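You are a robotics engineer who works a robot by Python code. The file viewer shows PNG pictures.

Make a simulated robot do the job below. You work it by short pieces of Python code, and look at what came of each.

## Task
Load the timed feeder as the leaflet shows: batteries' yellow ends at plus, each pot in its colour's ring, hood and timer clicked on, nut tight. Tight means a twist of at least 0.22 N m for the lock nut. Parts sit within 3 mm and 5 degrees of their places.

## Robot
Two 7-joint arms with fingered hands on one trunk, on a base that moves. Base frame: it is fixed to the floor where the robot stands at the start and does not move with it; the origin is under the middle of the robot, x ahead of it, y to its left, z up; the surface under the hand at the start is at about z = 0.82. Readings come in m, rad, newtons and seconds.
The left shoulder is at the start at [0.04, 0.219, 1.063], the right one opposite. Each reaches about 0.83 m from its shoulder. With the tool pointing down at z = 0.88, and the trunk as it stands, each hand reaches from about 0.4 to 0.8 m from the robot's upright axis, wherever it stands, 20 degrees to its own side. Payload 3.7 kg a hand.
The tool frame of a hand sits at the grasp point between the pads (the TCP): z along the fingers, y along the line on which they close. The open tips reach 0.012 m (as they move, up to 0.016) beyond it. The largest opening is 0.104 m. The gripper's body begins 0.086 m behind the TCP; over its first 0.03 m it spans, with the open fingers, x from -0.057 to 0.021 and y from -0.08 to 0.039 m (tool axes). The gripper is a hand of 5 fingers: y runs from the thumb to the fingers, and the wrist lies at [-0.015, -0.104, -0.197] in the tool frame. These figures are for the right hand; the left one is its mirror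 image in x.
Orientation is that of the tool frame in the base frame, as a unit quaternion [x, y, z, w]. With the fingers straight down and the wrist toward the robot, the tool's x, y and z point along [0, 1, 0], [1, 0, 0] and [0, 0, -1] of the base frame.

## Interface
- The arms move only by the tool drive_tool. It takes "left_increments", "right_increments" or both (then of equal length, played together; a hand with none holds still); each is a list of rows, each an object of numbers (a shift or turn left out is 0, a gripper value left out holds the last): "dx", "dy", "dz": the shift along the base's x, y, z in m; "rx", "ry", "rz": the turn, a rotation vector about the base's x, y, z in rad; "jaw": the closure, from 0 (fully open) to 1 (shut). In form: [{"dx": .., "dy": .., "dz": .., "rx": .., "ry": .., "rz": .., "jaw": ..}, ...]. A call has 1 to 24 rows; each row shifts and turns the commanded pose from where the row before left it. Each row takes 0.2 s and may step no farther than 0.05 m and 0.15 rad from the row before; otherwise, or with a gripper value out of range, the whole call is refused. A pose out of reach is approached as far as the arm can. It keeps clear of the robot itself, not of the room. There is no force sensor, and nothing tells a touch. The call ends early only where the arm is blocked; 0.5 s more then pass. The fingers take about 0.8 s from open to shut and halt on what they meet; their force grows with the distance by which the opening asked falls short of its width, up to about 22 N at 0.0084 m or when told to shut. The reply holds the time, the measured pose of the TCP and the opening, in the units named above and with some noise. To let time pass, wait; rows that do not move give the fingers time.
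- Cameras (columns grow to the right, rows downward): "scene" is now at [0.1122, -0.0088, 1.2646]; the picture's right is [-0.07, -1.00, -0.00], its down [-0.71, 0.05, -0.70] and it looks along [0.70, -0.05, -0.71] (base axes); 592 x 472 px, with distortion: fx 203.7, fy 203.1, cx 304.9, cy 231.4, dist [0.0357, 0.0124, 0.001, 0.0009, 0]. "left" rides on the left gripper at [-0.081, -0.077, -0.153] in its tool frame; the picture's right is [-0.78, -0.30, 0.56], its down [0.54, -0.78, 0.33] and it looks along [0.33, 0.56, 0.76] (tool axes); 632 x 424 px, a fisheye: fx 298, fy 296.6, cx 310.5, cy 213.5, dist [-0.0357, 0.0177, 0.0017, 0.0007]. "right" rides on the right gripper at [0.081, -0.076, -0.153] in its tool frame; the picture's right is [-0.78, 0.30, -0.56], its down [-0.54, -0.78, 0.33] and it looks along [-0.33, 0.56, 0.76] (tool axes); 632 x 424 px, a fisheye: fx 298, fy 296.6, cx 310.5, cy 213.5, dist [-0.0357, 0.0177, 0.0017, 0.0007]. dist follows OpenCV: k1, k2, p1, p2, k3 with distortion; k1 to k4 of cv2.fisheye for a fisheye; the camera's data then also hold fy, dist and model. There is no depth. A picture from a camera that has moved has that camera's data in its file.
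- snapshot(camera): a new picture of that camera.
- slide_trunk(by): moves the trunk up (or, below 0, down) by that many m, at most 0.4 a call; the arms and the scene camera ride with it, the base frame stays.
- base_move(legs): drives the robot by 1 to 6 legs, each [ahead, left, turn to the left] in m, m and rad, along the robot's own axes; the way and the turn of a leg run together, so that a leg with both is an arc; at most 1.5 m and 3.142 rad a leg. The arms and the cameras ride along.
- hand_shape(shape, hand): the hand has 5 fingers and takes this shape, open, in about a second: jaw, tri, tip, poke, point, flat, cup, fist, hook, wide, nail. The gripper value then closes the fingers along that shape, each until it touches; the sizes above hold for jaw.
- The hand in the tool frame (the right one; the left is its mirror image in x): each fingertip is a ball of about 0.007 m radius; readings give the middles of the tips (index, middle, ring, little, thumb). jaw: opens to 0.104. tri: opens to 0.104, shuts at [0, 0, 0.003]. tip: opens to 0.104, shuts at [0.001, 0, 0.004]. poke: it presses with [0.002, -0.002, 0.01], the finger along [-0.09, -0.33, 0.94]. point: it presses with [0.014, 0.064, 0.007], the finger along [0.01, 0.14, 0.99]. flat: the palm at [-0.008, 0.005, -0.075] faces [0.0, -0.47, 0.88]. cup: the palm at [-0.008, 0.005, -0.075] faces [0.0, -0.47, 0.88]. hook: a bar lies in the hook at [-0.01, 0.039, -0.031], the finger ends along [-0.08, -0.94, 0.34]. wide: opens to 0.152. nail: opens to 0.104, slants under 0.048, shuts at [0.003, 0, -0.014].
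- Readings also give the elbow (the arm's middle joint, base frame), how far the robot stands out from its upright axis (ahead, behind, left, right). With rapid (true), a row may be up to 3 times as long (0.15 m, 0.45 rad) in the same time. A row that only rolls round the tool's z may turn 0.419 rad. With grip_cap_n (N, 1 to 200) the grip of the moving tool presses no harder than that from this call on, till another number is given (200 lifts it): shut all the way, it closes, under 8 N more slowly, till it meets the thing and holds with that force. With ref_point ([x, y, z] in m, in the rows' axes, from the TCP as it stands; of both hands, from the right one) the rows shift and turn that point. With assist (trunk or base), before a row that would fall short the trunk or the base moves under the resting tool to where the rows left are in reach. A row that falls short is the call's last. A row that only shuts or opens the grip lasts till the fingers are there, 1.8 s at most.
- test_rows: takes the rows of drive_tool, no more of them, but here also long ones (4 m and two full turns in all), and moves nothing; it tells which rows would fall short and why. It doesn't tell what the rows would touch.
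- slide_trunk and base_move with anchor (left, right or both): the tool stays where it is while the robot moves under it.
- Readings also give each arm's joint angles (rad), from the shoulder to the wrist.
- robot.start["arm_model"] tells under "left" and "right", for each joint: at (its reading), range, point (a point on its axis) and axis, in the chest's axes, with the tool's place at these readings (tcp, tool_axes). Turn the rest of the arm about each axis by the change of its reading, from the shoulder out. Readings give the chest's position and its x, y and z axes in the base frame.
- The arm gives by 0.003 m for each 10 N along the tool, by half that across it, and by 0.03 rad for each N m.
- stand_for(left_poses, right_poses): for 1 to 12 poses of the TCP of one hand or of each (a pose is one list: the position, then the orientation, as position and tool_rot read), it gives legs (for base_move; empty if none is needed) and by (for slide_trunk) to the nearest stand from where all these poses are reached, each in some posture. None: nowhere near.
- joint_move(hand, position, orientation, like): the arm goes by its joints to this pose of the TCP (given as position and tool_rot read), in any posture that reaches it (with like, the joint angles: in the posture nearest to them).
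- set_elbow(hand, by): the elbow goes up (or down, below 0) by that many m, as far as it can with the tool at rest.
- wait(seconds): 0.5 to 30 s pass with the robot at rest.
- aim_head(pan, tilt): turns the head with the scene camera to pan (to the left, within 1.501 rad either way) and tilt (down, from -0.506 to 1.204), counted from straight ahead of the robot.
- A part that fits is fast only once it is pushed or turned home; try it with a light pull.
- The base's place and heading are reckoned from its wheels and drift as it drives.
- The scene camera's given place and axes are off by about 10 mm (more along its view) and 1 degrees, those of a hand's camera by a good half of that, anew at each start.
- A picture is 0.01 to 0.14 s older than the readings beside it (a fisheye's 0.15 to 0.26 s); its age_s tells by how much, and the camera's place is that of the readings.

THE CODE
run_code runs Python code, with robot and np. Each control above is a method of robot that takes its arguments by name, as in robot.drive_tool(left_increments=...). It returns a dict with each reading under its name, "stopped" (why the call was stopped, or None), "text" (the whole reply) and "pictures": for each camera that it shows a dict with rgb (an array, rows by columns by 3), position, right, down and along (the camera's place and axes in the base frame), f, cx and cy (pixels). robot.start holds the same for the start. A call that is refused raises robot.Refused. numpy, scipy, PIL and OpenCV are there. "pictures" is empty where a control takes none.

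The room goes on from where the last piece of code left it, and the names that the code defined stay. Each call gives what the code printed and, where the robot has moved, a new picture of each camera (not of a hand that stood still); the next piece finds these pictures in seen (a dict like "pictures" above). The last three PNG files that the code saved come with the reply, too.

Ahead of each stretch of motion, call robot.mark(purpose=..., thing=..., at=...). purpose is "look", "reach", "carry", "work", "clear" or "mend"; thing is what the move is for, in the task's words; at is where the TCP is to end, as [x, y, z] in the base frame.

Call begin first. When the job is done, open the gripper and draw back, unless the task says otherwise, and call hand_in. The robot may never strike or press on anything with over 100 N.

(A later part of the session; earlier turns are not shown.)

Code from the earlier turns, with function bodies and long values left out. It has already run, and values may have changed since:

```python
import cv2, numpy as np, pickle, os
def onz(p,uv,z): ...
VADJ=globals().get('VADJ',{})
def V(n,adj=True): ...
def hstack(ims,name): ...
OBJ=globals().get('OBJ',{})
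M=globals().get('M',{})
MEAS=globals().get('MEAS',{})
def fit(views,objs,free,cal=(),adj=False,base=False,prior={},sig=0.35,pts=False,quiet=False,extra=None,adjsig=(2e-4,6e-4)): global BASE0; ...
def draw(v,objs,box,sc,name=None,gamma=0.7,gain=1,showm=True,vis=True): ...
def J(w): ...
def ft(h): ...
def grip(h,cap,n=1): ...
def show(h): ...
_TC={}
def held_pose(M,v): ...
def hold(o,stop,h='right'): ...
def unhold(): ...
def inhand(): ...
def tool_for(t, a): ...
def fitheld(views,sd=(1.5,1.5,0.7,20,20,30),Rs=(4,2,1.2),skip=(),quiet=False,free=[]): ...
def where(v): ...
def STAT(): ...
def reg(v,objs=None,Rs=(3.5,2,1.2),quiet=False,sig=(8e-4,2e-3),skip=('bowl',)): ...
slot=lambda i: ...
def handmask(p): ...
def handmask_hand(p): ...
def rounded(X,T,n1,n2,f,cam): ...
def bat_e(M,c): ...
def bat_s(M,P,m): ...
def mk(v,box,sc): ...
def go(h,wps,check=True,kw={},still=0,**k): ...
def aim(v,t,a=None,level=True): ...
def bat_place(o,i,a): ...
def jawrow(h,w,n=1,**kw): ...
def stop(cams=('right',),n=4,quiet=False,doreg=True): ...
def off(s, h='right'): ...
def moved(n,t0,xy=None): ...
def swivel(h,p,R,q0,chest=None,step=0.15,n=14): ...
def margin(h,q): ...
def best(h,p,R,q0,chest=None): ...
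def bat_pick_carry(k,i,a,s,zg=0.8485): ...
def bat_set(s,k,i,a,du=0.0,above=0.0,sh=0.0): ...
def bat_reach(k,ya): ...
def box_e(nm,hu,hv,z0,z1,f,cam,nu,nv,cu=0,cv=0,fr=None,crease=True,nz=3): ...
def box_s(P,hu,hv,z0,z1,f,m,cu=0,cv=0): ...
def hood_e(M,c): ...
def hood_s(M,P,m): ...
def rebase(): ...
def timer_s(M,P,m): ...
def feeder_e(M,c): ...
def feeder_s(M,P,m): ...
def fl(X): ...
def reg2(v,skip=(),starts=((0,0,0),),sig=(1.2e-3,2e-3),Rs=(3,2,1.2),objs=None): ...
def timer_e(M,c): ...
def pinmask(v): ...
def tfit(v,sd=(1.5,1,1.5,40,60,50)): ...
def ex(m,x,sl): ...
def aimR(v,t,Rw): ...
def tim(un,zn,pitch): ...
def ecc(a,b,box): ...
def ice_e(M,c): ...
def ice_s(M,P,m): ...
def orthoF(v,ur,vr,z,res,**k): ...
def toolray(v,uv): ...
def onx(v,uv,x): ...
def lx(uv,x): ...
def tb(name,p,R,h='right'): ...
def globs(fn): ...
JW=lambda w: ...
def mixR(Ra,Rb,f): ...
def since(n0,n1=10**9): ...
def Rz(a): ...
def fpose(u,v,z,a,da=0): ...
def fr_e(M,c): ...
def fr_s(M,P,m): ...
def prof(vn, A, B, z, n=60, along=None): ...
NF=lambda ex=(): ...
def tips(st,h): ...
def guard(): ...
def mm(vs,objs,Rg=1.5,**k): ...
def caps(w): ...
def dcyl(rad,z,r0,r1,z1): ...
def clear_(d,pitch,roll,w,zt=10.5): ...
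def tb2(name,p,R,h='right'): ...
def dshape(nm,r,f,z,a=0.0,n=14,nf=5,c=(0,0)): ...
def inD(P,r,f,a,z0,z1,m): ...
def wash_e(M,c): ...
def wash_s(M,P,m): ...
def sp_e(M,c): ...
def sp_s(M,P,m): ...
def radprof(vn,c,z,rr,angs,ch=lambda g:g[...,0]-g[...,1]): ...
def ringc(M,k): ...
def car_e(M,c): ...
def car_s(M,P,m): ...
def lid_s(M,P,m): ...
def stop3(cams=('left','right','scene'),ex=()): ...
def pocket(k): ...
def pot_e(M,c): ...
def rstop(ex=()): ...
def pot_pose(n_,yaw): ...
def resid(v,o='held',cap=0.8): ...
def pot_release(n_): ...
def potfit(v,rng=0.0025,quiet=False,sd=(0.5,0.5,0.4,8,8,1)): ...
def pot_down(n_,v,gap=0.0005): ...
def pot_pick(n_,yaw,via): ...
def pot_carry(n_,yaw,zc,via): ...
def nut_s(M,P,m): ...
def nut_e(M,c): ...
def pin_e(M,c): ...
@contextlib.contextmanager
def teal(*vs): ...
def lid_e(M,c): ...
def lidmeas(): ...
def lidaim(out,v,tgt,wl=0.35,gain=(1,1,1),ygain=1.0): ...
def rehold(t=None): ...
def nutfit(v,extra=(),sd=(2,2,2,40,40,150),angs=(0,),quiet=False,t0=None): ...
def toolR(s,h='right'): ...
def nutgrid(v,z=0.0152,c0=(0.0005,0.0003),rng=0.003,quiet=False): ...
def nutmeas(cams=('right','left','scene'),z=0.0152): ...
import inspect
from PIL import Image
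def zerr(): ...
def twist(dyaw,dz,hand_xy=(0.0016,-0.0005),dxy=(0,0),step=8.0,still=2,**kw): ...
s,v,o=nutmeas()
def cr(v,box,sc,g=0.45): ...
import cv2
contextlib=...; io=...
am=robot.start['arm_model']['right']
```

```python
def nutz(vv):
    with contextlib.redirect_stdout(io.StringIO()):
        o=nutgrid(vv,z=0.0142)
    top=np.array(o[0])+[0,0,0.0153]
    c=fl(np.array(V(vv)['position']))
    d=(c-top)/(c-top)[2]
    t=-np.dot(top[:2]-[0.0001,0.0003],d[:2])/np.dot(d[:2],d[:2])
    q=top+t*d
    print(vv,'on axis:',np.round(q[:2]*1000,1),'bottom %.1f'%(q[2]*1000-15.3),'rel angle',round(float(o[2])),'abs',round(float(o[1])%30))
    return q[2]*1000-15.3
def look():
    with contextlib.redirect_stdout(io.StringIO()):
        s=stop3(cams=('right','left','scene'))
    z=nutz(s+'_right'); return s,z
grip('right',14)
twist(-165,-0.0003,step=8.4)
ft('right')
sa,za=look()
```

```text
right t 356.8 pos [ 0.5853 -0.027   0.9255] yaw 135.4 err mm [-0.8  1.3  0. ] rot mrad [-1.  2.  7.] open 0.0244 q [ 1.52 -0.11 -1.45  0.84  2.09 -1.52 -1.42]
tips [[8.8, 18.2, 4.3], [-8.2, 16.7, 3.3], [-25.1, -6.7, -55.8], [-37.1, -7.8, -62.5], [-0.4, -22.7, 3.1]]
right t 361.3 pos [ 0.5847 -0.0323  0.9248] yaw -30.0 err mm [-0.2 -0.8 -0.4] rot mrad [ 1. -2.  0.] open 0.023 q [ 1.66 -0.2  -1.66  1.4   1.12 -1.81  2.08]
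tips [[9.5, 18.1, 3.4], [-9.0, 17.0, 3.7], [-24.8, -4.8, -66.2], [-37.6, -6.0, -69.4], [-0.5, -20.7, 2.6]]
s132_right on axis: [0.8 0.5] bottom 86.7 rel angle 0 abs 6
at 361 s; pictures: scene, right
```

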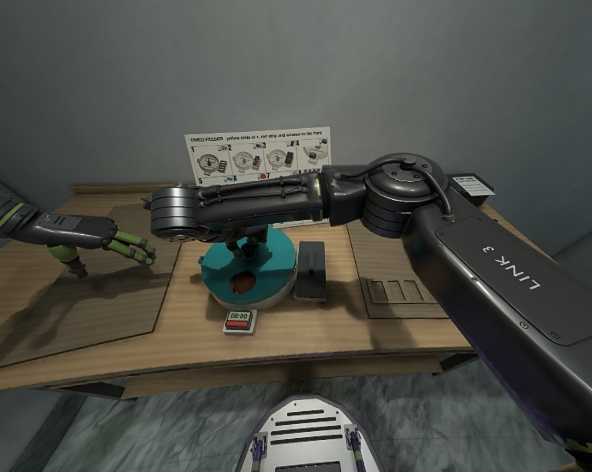

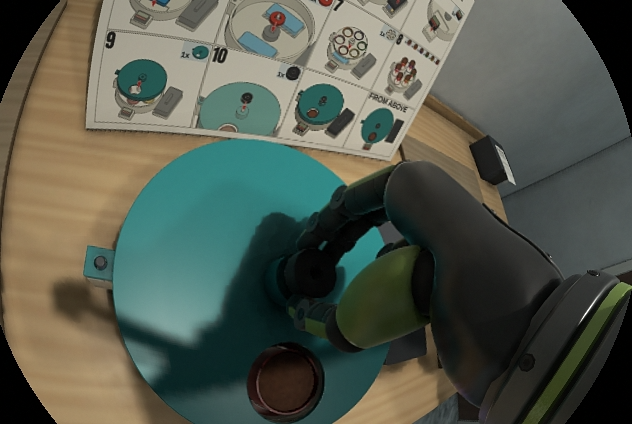

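```python
jawrow('right',0.043)
twist(165,0.0,step=8.4)
ft('right')
sb,zb=look()
Image.fromarray(np.hstack([cr('s131_right',(255,238,345,318),7),cr(sb+'_right',(255,238,345,318),7)])).save('/tmp/b.png')
```

```text
right t 367.4 pos [ 0.5853 -0.0285  0.9252] yaw 135.2 err mm [-0.8 -0.2  0. ] rot mrad [2. 5. 3.] open 0.0434 q [ 1.53 -0.1  -1.47  0.84  2.11 -1.52 -1.42]
tips [[9.1, 29.3, 4.3], [-8.4, 29.5, 3.5], [-25.3, -6.3, -55.0], [-36.8, -8.3, -61.2], [-0.1, -30.3, 3.0]]
s133_right on axis: [0.1 0.3] bottom 86.5 rel angle 12 abs 3
at 367 s; pictures: scene, right, b.png
```

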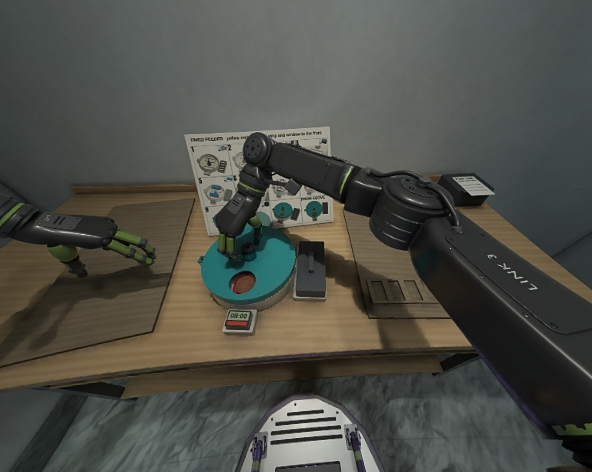

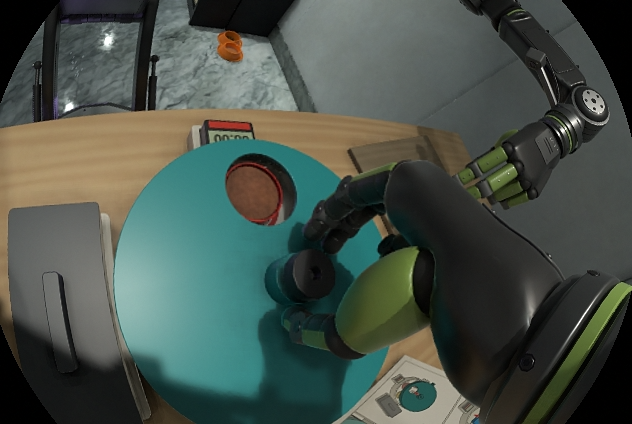

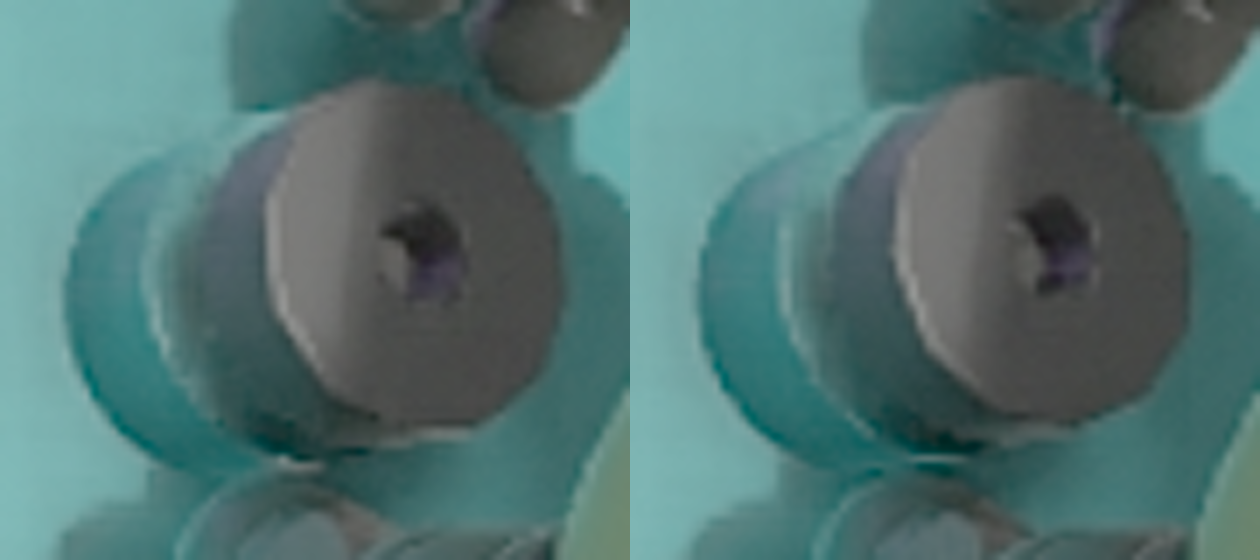

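```python
def stroke(dz=-0.0006):
    with contextlib.redirect_stdout(io.StringIO()):
        grip('right',14)
    twist(-165,dz,step=8.4)
    sa,za=look()
    jawrow('right',0.043)
    twist(165,0.0,step=8.4)
    sb,zb=look()
    return sb,zb
zprev=zb
for k in range(2):
    sb,zb=stroke(-0.0005)
    if zprev-zb<0.2: print('no progress'); break
    zprev=zb
Image.fromarray(np.hstack([cr('s133_right',(255,238,345,318),7),cr(sb+'_right',(255,238,345,318),7)])).save('/tmp/b.png')
```

```text
right t 373.3 pos [ 0.5849 -0.0311  0.9252] yaw -29.8 err mm [-0.   0.4  0.5] rot mrad [-1. -5.  3.] open 0.0244 q [ 1.63 -0.2  -1.63  1.4   1.07 -1.84  2.06]
s134_right on axis: [0.6 0.5] bottom 85.9 rel angle 16 abs 22
right t 379.5 pos [ 0.5854 -0.0279  0.9252] yaw 135.2 err mm [-0.7  0.4  0.5] rot mrad [1. 7. 3.] open 0.043 q [ 1.51 -0.11 -1.44  0.83  2.07 -1.54 -1.42]
s135_right on axis: [0.4 0.3] bottom 85.8 rel angle 1 abs 22
right t 385.8 pos [ 0.5855 -0.031   0.927 ] yaw -29.7 err mm [0.6 0.5 2.8] rot mrad [ 2. -3.  4.] open 0.0223 q [ 1.64 -0.2  -1.64  1.4   1.09 -1.83  2.06]
s136_right on axis: [0.9 0.6] bottom 85.6 rel angle 5 abs 11
right t 392.0 pos [ 0.5857 -0.0281  0.9252] yaw 135.0 err mm [-0.4  0.2  1. ] rot mrad [-1.  2.  0.] open 0.0436 q [ 1.52 -0.11 -1.45  0.84  2.08 -1.53 -1.41]
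s137_right on axis: [0.5 0.3] bottom 85.2 rel angle 20 abs 11
at 392 s; pictures: scene, b.png
```

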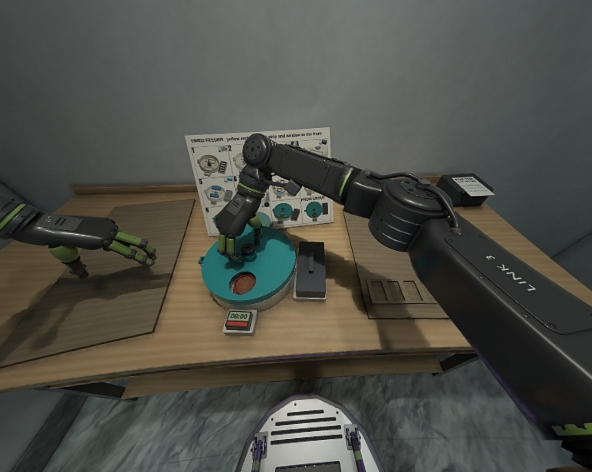

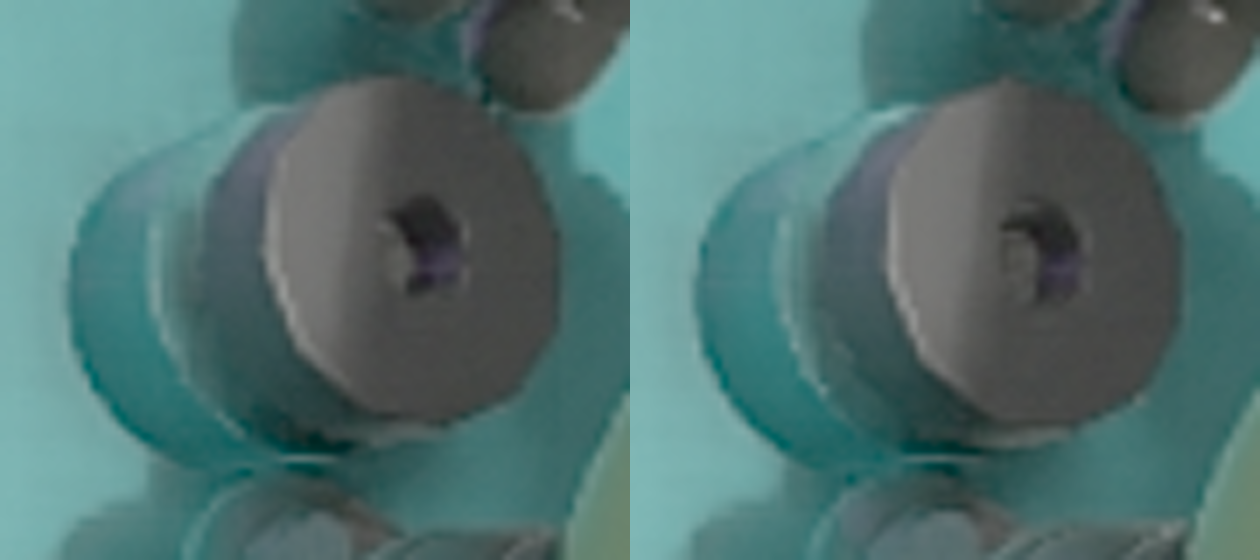

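```python
for k in range(2):
    sb,zb=stroke(-0.0005)
    if zprev-zb<0.25: print('no progress'); break
    zprev=zb
Image.fromarray(np.hstack([cr('s137_right',(255,238,345,318),7),cr(sb+'_right',(255,238,345,318),7)])).save('/tmp/b.png')
```

```text
right t 398.3 pos [ 0.5846 -0.0298  0.925 ] yaw -30.0 err mm [-0.3  1.7  1.3] rot mrad [-3.  5.  0.] open 0.0239 q [ 1.63 -0.2  -1.63  1.4   1.08 -1.84  2.06]
s138_right on axis: [0.5 0.4] bottom 85.1 rel angle 23 abs 29
right t 404.5 pos [ 0.5846 -0.0268  0.9268] yaw 135.3 err mm [-1.5  1.5  3.1] rot mrad [-2.  4.  5.] open 0.043 q [ 1.53 -0.11 -1.46  0.84  2.1  -1.52 -1.42]
s139_right on axis: [0.4 0.3] bottom 85.3 rel angle 4 abs 25
no progress
at 404 s; pictures: scene, b.png
```

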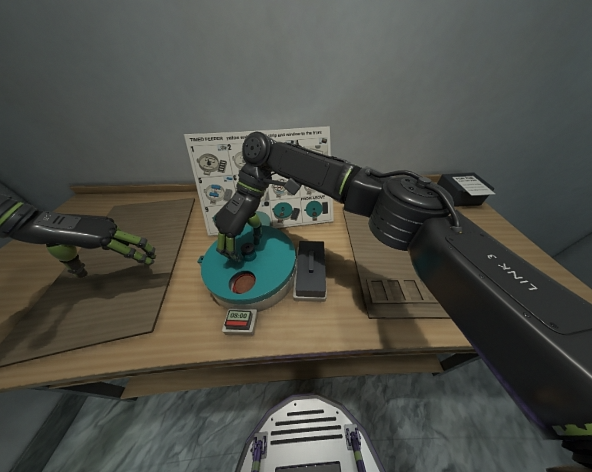

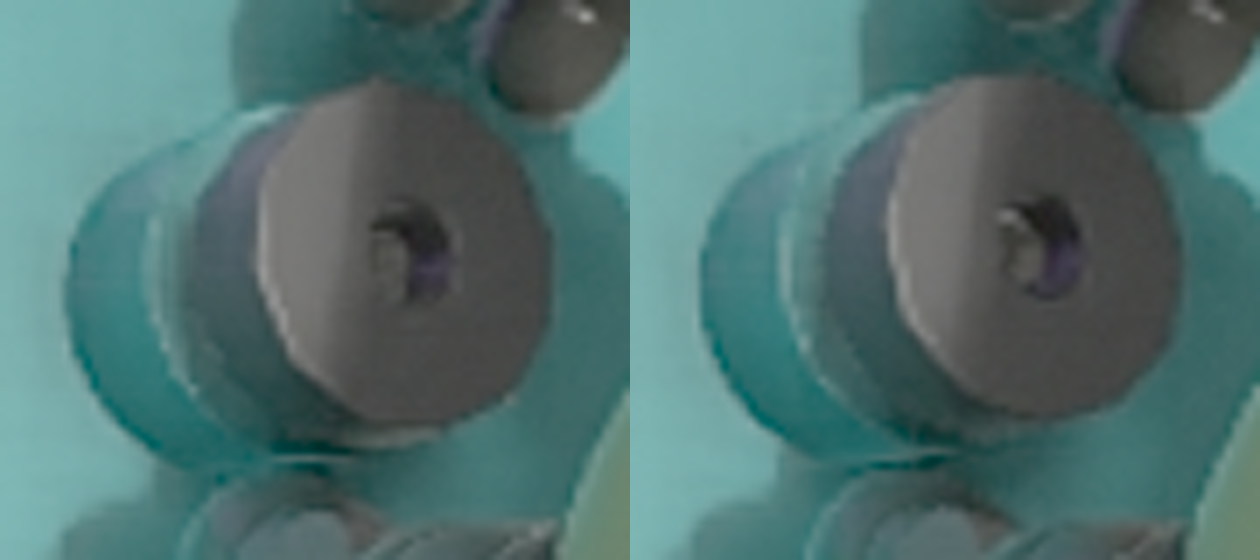

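```python
for x in ['s129','s131','s133','s135','s137','s139']:
    o=nutgrid(x+'_right',z=0.0142); 
    print('   cam z %.1f'%(fl(np.array(V(x+'_right')['position']))[2]*1000))
s=stop3(cams=('right','left','scene')); nutz(s+'_right'); nutgrid(s+'_right',z=0.0142); show('right')
print('   cam z %.1f'%(fl(np.array(V(s+'_right')['position']))[2]*1000))
Image.fromarray(np.vstack([np.hstack([cr(x+'_right',(295,255,335,295),10,0.5) for x in xs]) for xs in (['s129','s131','s133'],['s135','s137','s139'])])).save('/tmp/b.png')
```

```text
s129_right score 1.04 in hand [ 1.3 -1.8 14.2] rel 26 | feeder [ 0.3  0.5 87.4] angle mod 30 17.3
   cam z 248.0
s131_right score 0.94 in hand [ 0.5 -0.7 14.2] rel 25 | feeder [ 0.2  1.5 85.5] angle mod 30 16.2
   cam z 246.1
s133_right score 1.01 in hand [ 0.8 -0.2 14.2] rel 12 | feeder [ 0.1  1.3 85.2] angle mod 30 3.2
   cam z 245.7
s135_right score 0.99 in hand [ 0.  -0.6 14.2] rel 1 | feeder [ 0.4  0.8 85.2] angle mod 30 22.3
   cam z 246.1
s137_right score 1.02 in hand [ 1.5 -1.3 14.2] rel 20 | feeder [ 0.5  0.2 85.4] angle mod 30 11.2
   cam z 246.2
s139_right score 1.01 in hand [ 1.5 -0.6 14.2] rel 4 | feeder [ 0.4  0.2 85.4] angle mod 30 25.4
   cam z 246.3

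s140_right 315 med 0.35 px [ 1.1 -1.   0.3 -1.2 -5.2  9. ]

s140_left 420 med 0.27 px [-1.8  1.2  2.3  0.6 -2.5  3.2]

s140_scene 505 med 0.24 px [-1.1 -0.3  0.9 -2.3 -0.5  3.7]
s140_right on axis: [0.3 0.3] bottom 85.3 rel angle 4 abs 25
s140_right score 1.01 in hand [ 1.5 -0.6 14.2] rel 4 | feeder [ 0.3  0.2 85.4] angle mod 30 25.4
right t 404.5 pos [ 0.5846 -0.0268  0.9268] yaw 135.3 err mm [-1.5  1.5  3.1] rot mrad [-2.  4.  5.] open 0.043 q [ 1.53 -0.11 -1.46  0.84  2.1  -1.52 -1.42]
   cam z 246.3
at 404 s; pictures: b.png
```

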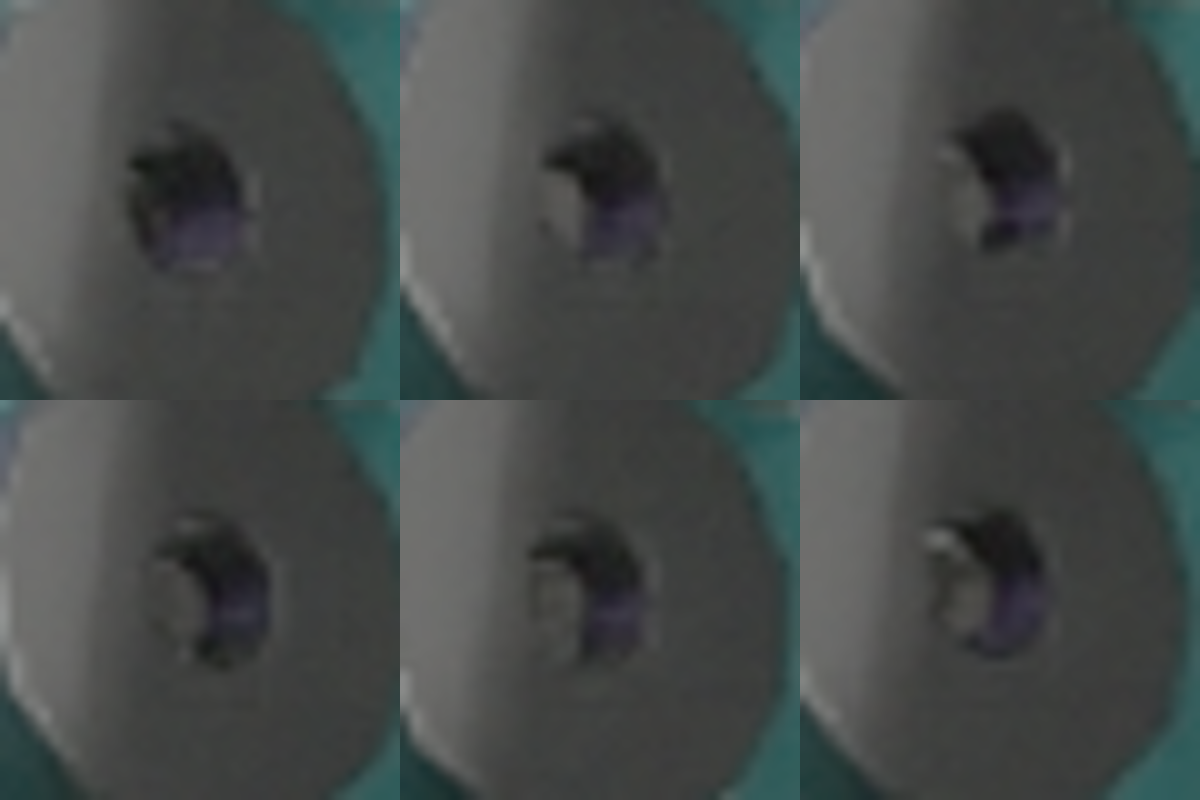

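```python
sb,zb=stroke(-0.0005)
Image.fromarray(np.hstack([cr('s139_right',(255,238,345,318),7),cr(sb+'_right',(255,238,345,318),7)])).save('/tmp/b.png')
print('   cam z %.1f'%(fl(np.array(V(sb+'_right')['position']))[2]*1000))
```

```text
right t 410.4 pos [ 0.5856 -0.0309  0.9253] yaw -30.0 err mm [0.7 0.6 2.1] rot mrad [-1. -5.  0.] open 0.0229 q [ 1.66 -0.2  -1.65  1.4   1.1  -1.82  2.07]
s141_right on axis: [0.6 0.5] bottom 84.6 rel angle 11 abs 17
right t 416.3 pos [ 0.5852 -0.0269  0.9244] yaw 135.4 err mm [-0.9  1.4  1.2] rot mrad [3. 8. 7.] open 0.0433 q [ 1.51 -0.11 -1.45  0.83  2.09 -1.53 -1.42]
s142_right on axis: [0.1 0.3] bottom 84.7 rel angle 24 abs 15
   cam z 245.8
at 416 s; pictures: scene, b.png
```

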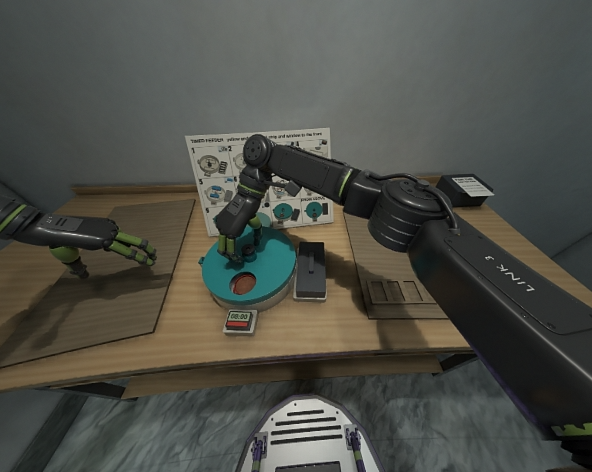

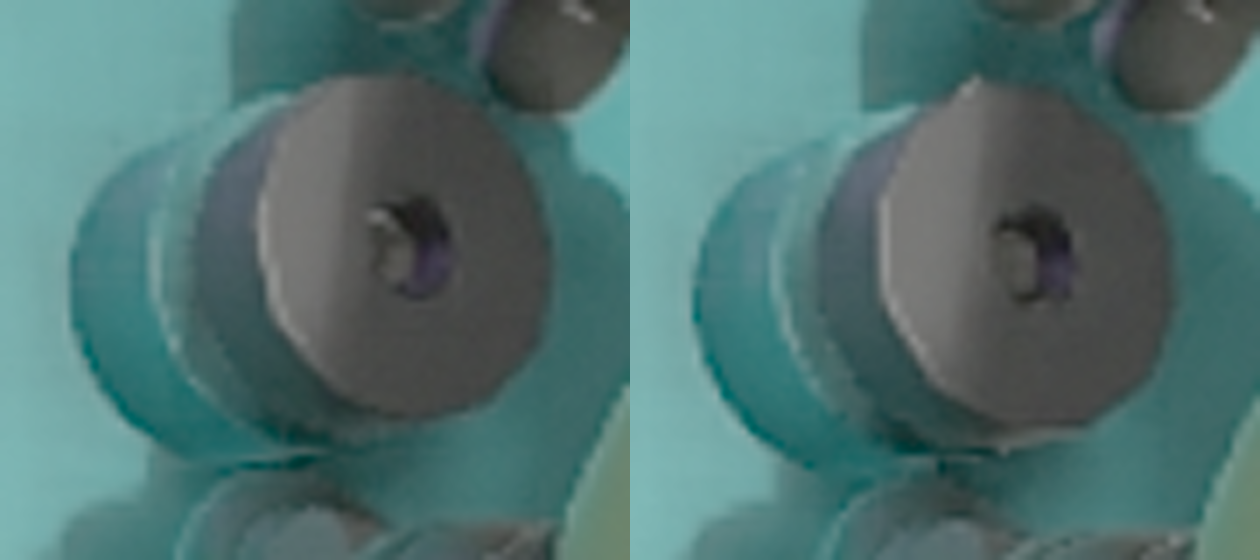

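```python
sb,zb=stroke(-0.0006)
Image.fromarray(np.hstack([cr('s142_right',(255,238,345,318),7),cr(sb+'_right',(255,238,345,318),7)])).save('/tmp/b.png')
print('   cam z %.1f'%(fl(np.array(V(sb+'_right')['position']))[2]*1000))
```

```text
right t 422.5 pos [ 0.5846 -0.0322  0.9263] yaw -30.0 err mm [-0.3 -0.7  3.7] rot mrad [ 2. -3.  0.] open 0.0004 q [ 1.65 -0.2  -1.66  1.4   1.1  -1.81  2.08]
s143_right on axis: [-3.  -0.6] bottom 90.8 rel angle 23 abs 29
right t 429.3 pos [ 0.5874 -0.025   0.9264] yaw 134.7 err mm [1.3 3.3 3.8] rot mrad [10.  2. -6.] open 0.0429 q [ 1.53 -0.1  -1.46  0.84  2.1  -1.51 -1.41]
s144_right on axis: [0.5 0.3] bottom 86.5 rel angle 18 abs 8
   cam z 244.4
at 429 s; pictures: scene, b.png
```

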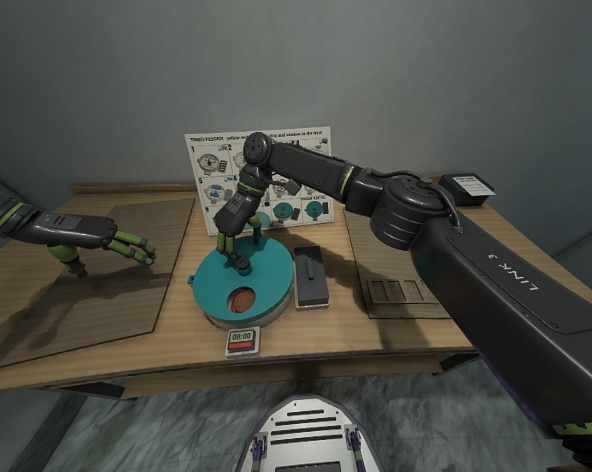

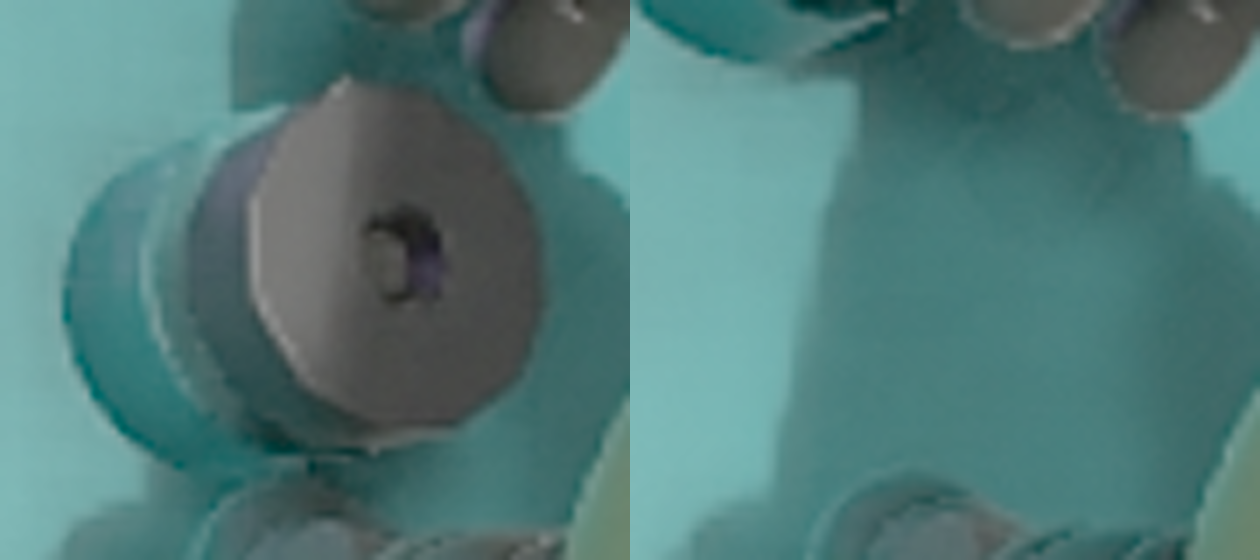

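```python
def raw(v,g=0.6):
    im=V(v)['rgb'].astype(np.float32)
    if im.max()>1.5: im=im/255
    return (np.clip(im,0,1)**g*255).astype(np.uint8)
Image.fromarray(np.vstack([np.hstack([raw('s141_right'),raw('s143_right')]),np.hstack([raw('s142_right'),raw('s144_right')])])).save('/tmp/a.png')
Image.fromarray(np.hstack([cr(x+'_scene',(170,200,350,380),3,0.7) for x in ('s142','s143','s144')])).save('/tmp/b.png')
Image.fromarray(np.hstack([raw('s142_left'),raw('s144_left')])).save('/tmp/c.png')
ft('right')
```

```text
tips [[9.0, 27.2, 4.4], [-8.9, 29.4, 3.7], [-24.1, -7.2, -56.3], [-36.0, -7.8, -62.1], [1.3, -29.9, 2.7]]
at 429 s; pictures: a.png, b.png, c.png
```

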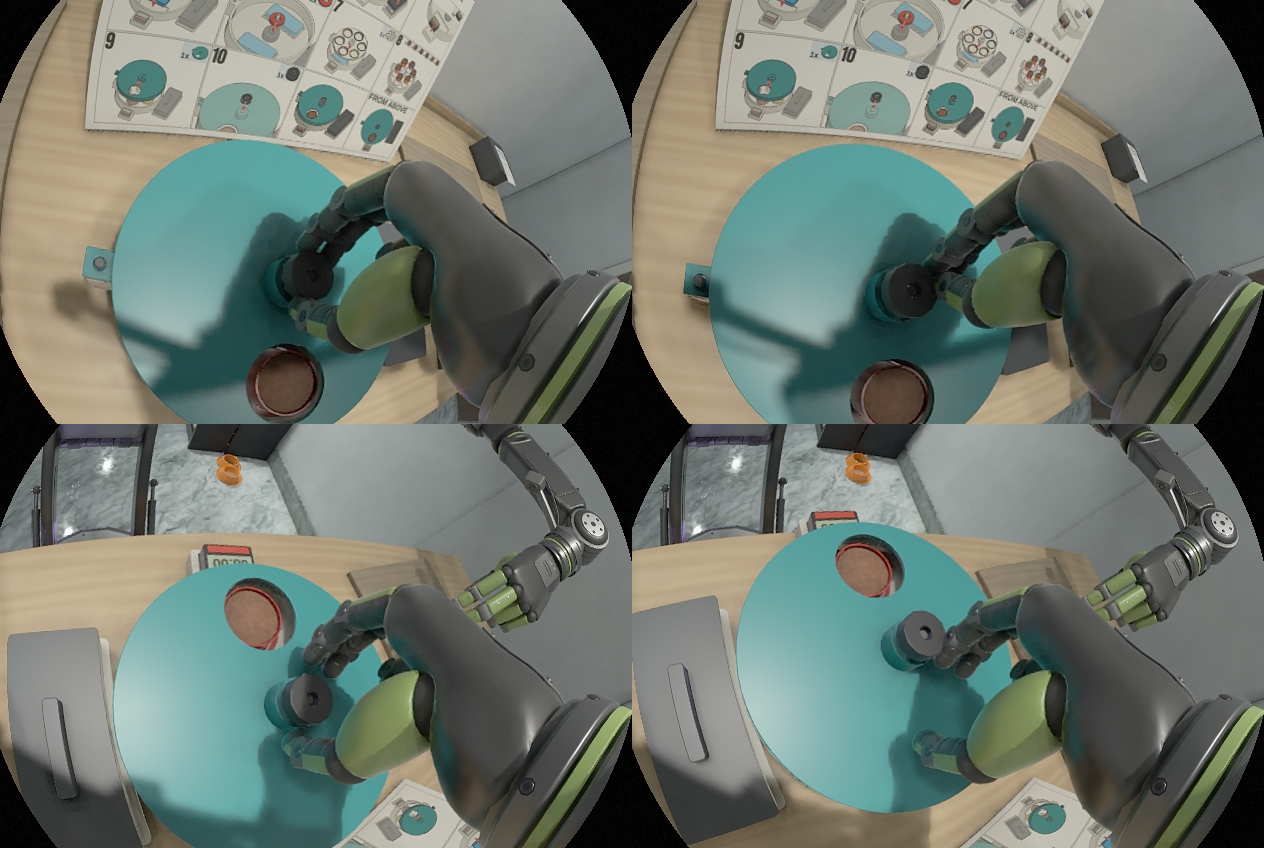

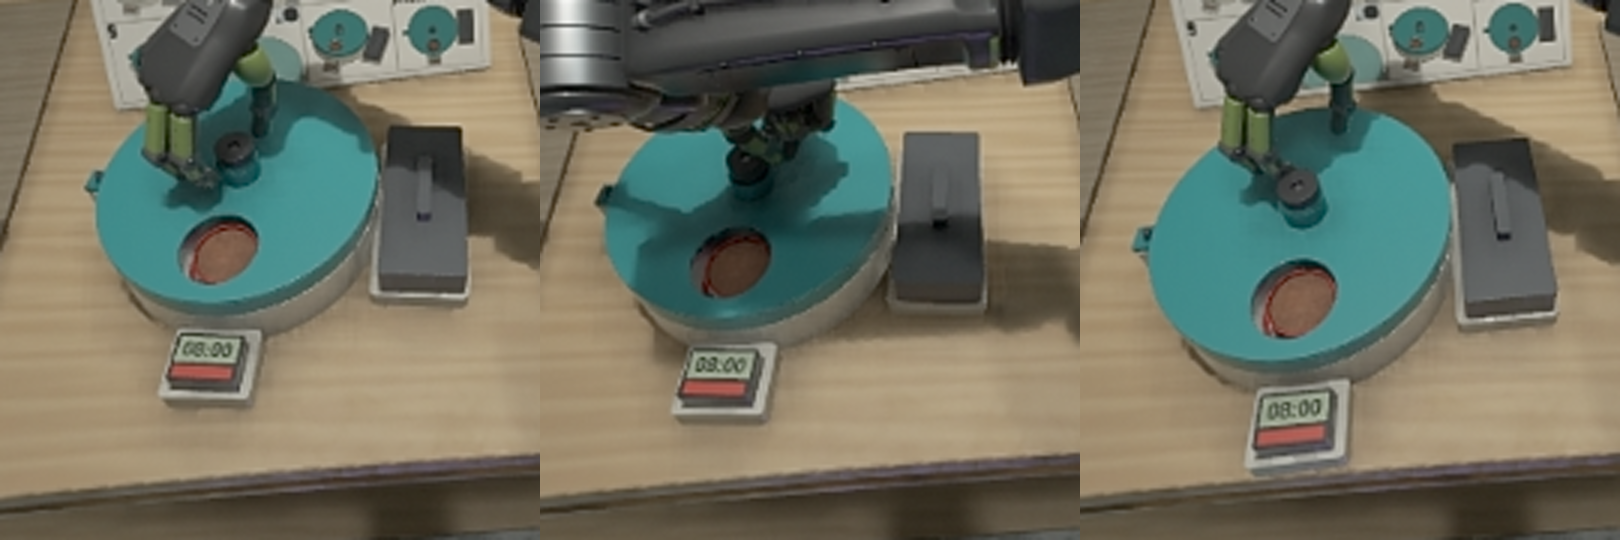

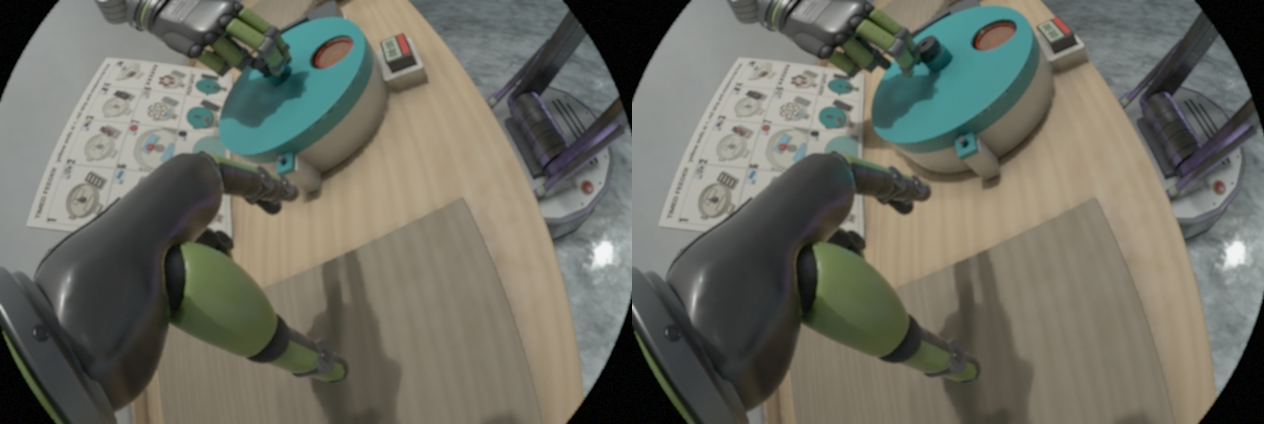

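```python
import types
names=[k for k,f in list(globals().items()) if isinstance(f,types.FunctionType)]
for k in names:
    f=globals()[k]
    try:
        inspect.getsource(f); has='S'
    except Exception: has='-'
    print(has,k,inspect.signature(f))
print(list(OBJ.keys()))
```

```text
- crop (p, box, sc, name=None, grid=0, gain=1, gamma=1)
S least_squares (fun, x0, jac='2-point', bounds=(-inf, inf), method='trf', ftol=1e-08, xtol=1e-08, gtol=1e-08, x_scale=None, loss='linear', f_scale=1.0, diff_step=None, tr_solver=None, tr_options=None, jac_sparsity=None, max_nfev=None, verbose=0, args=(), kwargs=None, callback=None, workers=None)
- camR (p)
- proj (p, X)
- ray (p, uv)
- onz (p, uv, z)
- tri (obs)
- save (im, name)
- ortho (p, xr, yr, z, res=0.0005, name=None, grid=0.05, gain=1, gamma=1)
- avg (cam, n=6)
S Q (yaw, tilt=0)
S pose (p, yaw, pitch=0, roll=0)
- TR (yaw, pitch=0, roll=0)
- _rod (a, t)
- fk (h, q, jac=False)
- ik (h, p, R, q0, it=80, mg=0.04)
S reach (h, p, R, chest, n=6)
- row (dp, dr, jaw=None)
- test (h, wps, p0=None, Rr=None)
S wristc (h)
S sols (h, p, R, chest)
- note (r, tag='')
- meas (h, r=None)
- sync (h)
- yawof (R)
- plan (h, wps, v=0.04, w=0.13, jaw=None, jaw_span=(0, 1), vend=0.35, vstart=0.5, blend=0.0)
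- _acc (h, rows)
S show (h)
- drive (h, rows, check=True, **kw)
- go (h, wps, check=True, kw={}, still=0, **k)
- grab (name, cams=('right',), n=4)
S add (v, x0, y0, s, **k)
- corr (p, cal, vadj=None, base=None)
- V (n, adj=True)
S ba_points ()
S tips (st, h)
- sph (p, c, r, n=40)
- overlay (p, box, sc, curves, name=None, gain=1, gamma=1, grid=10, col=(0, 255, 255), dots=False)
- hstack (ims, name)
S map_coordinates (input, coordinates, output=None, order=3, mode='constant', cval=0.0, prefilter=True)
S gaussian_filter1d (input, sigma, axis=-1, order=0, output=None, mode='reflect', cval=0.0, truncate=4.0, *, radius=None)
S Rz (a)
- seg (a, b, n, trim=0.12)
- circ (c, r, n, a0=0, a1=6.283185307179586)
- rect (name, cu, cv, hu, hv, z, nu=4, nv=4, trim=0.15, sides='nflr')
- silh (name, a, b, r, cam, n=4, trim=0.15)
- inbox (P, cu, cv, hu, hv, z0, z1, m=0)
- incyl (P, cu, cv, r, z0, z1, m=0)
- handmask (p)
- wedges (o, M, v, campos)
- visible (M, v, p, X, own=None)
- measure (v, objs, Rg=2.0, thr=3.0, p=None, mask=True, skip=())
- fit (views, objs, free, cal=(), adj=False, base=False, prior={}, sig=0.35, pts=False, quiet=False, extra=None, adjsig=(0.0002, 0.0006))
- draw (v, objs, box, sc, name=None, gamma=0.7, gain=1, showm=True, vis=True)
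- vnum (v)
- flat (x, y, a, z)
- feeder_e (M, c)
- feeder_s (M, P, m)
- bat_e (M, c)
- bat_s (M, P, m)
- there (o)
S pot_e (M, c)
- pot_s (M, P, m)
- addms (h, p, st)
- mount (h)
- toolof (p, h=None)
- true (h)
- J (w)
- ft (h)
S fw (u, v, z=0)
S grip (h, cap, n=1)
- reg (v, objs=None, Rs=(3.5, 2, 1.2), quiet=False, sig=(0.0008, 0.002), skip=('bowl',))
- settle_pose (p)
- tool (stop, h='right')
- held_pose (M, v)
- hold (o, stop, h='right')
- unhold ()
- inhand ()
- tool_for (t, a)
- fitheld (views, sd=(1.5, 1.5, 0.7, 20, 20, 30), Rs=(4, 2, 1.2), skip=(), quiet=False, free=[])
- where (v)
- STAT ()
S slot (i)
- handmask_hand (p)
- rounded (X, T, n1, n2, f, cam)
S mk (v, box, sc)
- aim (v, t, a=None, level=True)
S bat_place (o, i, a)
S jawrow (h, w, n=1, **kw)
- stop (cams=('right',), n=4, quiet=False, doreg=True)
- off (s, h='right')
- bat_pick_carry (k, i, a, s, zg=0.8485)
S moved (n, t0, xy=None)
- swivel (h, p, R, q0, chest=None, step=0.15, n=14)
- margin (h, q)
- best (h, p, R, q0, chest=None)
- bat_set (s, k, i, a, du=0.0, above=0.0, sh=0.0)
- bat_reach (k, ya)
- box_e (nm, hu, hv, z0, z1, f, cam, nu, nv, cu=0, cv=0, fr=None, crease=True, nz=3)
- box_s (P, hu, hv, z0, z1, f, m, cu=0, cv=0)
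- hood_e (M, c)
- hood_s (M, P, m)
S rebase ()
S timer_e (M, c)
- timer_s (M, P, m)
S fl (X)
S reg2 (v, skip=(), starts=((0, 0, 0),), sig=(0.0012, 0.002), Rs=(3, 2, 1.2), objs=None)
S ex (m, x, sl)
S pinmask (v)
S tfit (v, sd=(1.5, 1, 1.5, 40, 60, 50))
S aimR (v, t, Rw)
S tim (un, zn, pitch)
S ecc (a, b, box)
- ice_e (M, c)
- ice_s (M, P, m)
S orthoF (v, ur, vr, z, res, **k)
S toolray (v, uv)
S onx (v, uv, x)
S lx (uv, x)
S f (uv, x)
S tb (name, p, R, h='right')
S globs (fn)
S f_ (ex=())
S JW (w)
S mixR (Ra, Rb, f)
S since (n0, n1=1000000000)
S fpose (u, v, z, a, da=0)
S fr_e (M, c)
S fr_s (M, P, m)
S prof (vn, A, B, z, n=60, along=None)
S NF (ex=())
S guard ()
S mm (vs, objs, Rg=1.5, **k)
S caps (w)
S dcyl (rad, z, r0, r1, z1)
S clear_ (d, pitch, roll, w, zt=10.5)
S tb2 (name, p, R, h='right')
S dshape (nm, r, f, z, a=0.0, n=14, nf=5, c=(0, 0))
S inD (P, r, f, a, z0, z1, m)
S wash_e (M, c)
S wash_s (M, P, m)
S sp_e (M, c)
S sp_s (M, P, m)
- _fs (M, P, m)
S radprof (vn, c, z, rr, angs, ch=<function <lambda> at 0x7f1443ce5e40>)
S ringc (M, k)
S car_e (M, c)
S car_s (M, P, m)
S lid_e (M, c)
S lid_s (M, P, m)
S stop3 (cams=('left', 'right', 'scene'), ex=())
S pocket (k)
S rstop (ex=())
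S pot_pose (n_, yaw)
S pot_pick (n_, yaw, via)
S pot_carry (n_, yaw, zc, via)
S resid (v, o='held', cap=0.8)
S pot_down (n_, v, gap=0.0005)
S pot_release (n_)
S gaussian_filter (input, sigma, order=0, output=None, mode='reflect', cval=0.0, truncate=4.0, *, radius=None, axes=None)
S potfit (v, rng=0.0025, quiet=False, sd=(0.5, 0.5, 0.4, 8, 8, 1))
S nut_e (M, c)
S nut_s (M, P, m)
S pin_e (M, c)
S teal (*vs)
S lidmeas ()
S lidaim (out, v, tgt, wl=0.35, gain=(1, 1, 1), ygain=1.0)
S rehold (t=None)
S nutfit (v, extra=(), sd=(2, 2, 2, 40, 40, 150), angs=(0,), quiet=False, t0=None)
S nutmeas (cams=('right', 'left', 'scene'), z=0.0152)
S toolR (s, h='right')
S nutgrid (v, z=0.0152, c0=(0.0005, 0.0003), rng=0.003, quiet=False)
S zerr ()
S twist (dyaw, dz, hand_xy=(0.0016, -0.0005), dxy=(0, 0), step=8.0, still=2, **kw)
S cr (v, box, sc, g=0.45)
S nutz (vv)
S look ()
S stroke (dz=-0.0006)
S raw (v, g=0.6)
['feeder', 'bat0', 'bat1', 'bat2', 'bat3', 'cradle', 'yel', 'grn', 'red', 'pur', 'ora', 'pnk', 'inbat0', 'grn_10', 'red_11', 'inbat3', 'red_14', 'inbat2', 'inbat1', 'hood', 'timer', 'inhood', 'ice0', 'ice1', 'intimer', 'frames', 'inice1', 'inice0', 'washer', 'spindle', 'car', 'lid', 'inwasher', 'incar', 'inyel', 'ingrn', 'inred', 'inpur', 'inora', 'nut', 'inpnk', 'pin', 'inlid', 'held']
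at 429 s; pictures: none, as the robot has not moved
```

```python
F0=(float(M['fx']),float(M['fy']),float(M['fa']))
print(STAT(), NF())
s=stop(cams=('right','left','scene'),doreg=False)
VADJ[s+'_scene']=np.mean([VADJ[x+'_scene'] for x in ('s137','s139','s140','s142')],0)
VADJ[s+'_left']=np.mean([VADJ[x+'_left'] for x in ('s137','s139','s140','s142')],0)
VADJ[s+'_right']=np.mean([VADJ[x+'_right'] for x in ('s137','s139','s140','s142')],0)
for c in ('scene','left','right'): print(c,np.round([VADJ[x+'_'+c]*1000 for x in ('s137','s139','s140','s142')],1))
_TC.clear()
print(s)
X1=onz(V(s+'_right'),np.array([925-632,633-424.]),0.827+0.0995); print(X1)
X2=onz(V(s+'_scene'),np.array([170+(1298-1080)/3,200+186/3.]),0.827+0.0995); print(X2)
X3=onz(V(s+'_left'),np.array([927-632,45.]),0.827+0.0995); print(X3)
P1=onz(V(s+'_left'),np.array([968-632,144.]),0.827+0.066); print('pin',P1)
P2=onz(V(s+'_scene'),np.array([170+(1143-1080)/3,200+238/3.]),0.827+0.066); print('pin',P2)
print({k:M[k] for k in M if k.startswith('P') or k.startswith('pin')})
```

```text
['feeder', 'bat0', 'bat1', 'bat2', 'bat3', 'cradle', 'yel', 'grn', 'red', 'pur', 'ora', 'pnk', 'inbat0', 'grn_10', 'red_11', 'inbat3', 'red_14', 'inbat2', 'inbat1', 'hood', 'timer', 'inhood', 'ice0', 'ice1', 'intimer', 'frames', 'inice1', 'inice0', 'washer', 'spindle', 'car', 'lid', 'inwasher', 'incar', 'inyel', 'ingrn', 'inred', 'inpur', 'inora', 'nut', 'inpnk', 'pin', 'inlid'] ['feeder', 'bat0', 'bat1', 'bat2', 'bat3', 'cradle', 'yel', 'grn', 'red', 'pur', 'ora', 'pnk', 'inbat0', 'grn_10', 'red_11', 'inbat3', 'red_14', 'inbat2', 'inbat1', 'hood', 'timer', 'inhood', 'ice0', 'ice1', 'intimer', 'inice1', 'inice0', 'washer', 'spindle', 'car', 'lid', 'inwasher', 'incar', 'inyel', 'ingrn', 'inred', 'inpur', 'inora', 'nut', 'inpnk',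 'pin', 'inlid']
scene [[-1.1 -0.3  0.7 -1.4 -0.6  3.1]
 [-1.1 -0.3  0.9 -2.3 -0.5  3.7]
 [-1.1 -0.3  0.9 -2.3 -0.5  3.7]
 [-0.9 -0.3  0.4 -1.4 -0.5  4. ]]
left [[-2.   2.1  1.9  0.7 -1.8  3.7]
 [-1.8  1.3  2.3  0.5 -2.5  3.2]
 [-1.8  1.2  2.3  0.6 -2.5  3.2]
 [-2.3  2.2  2.3  0.7 -2.4  2.8]]
right [[ 0.9  0.6  1.1  0.4  1.  10. ]
 [ 1.2 -1.1  0.3 -1.1 -4.8  8.9]
 [ 1.1 -1.   0.3 -1.2 -5.2  9. ]
 [ 0.1 -0.2  1.4 -1.9 -1.5  1.1]]
s145
[ 0.5448985  -0.02439583  0.9265    ]
[ 0.54181371 -0.02472916  0.9265    ]
[ 0.53982287 -0.01566775  0.9265    ]
pin [0.52948273 0.12108355 0.893     ]
pin [0.52582919 0.0959952  0.893     ]
{'Pr': 0.003900352648186806, 'Pz1': 0.08284694109111675, 'Pz2': 0.09604156231354871, 'Pu': 0.0, 'Pv': 0.0}
at 429 s; pictures: none, as the robot has not moved
```

```python
FO=['feeder','inlid','inhood','intimer','pin']
vs=[s+'_scene',s+'_right',s+'_left']
bestf=None
for a0 in (-2,1,4,7):
    M['fx'],M['fy'],M['fa']=0.5435,-0.0245,np.radians(a0); _TC.clear()
    for Rg in (4,3,2,1.2):
        mm(vs[:2],FO,Rg); 
        with contextlib.redirect_stdout(io.StringIO()):
            fit(vs[:2],FO,['fx','fy','fa'],quiet=True)
    print(a0,np.round([M['fx'],M['fy'],np.degrees(M['fa'])],4),[len(MEAS[x]) for x in vs[:2]])
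    n=sum(len(MEAS[x]) for x in vs[:2])
    if bestf is None or n>bestf[0]: bestf=(n,M['fx'],M['fy'],M['fa'])
M['fx'],M['fy'],M['fa']=bestf[1:]; _TC.clear()
for x in vs: reg(x,objs=FO+['inred'])
for x in vs: MEAS[x]=[]
hstack([draw(vs[0],FO,(170,210,350,370),4,gamma=0.7),draw(vs[1],FO,(0,70,400,424),2,gamma=0.6)],'/tmp/a.png')
```

```text
-2 [ 0.5442 -0.0232 -0.1396] [421, 220]
1 [ 0.5443 -0.0229  2.3257] [445, 235]
4 [ 0.5444 -0.0228  3.3451] [430, 225]
7 [ 0.5444 -0.0229  6.2374] [392, 222]

s145_scene 495 med 0.22 px [-0.7 -0.5  0.7 -2.8 -1.2  5.2]

s145_right 282 med 0.30 px [-0.2 -0.6  1.4 -1.9 -3.5  1.5]

s145_left 384 med 0.24 px [-1.4  1.9  1.  -2.8 -0.9  3.7]
at 429 s; pictures: a.png
```

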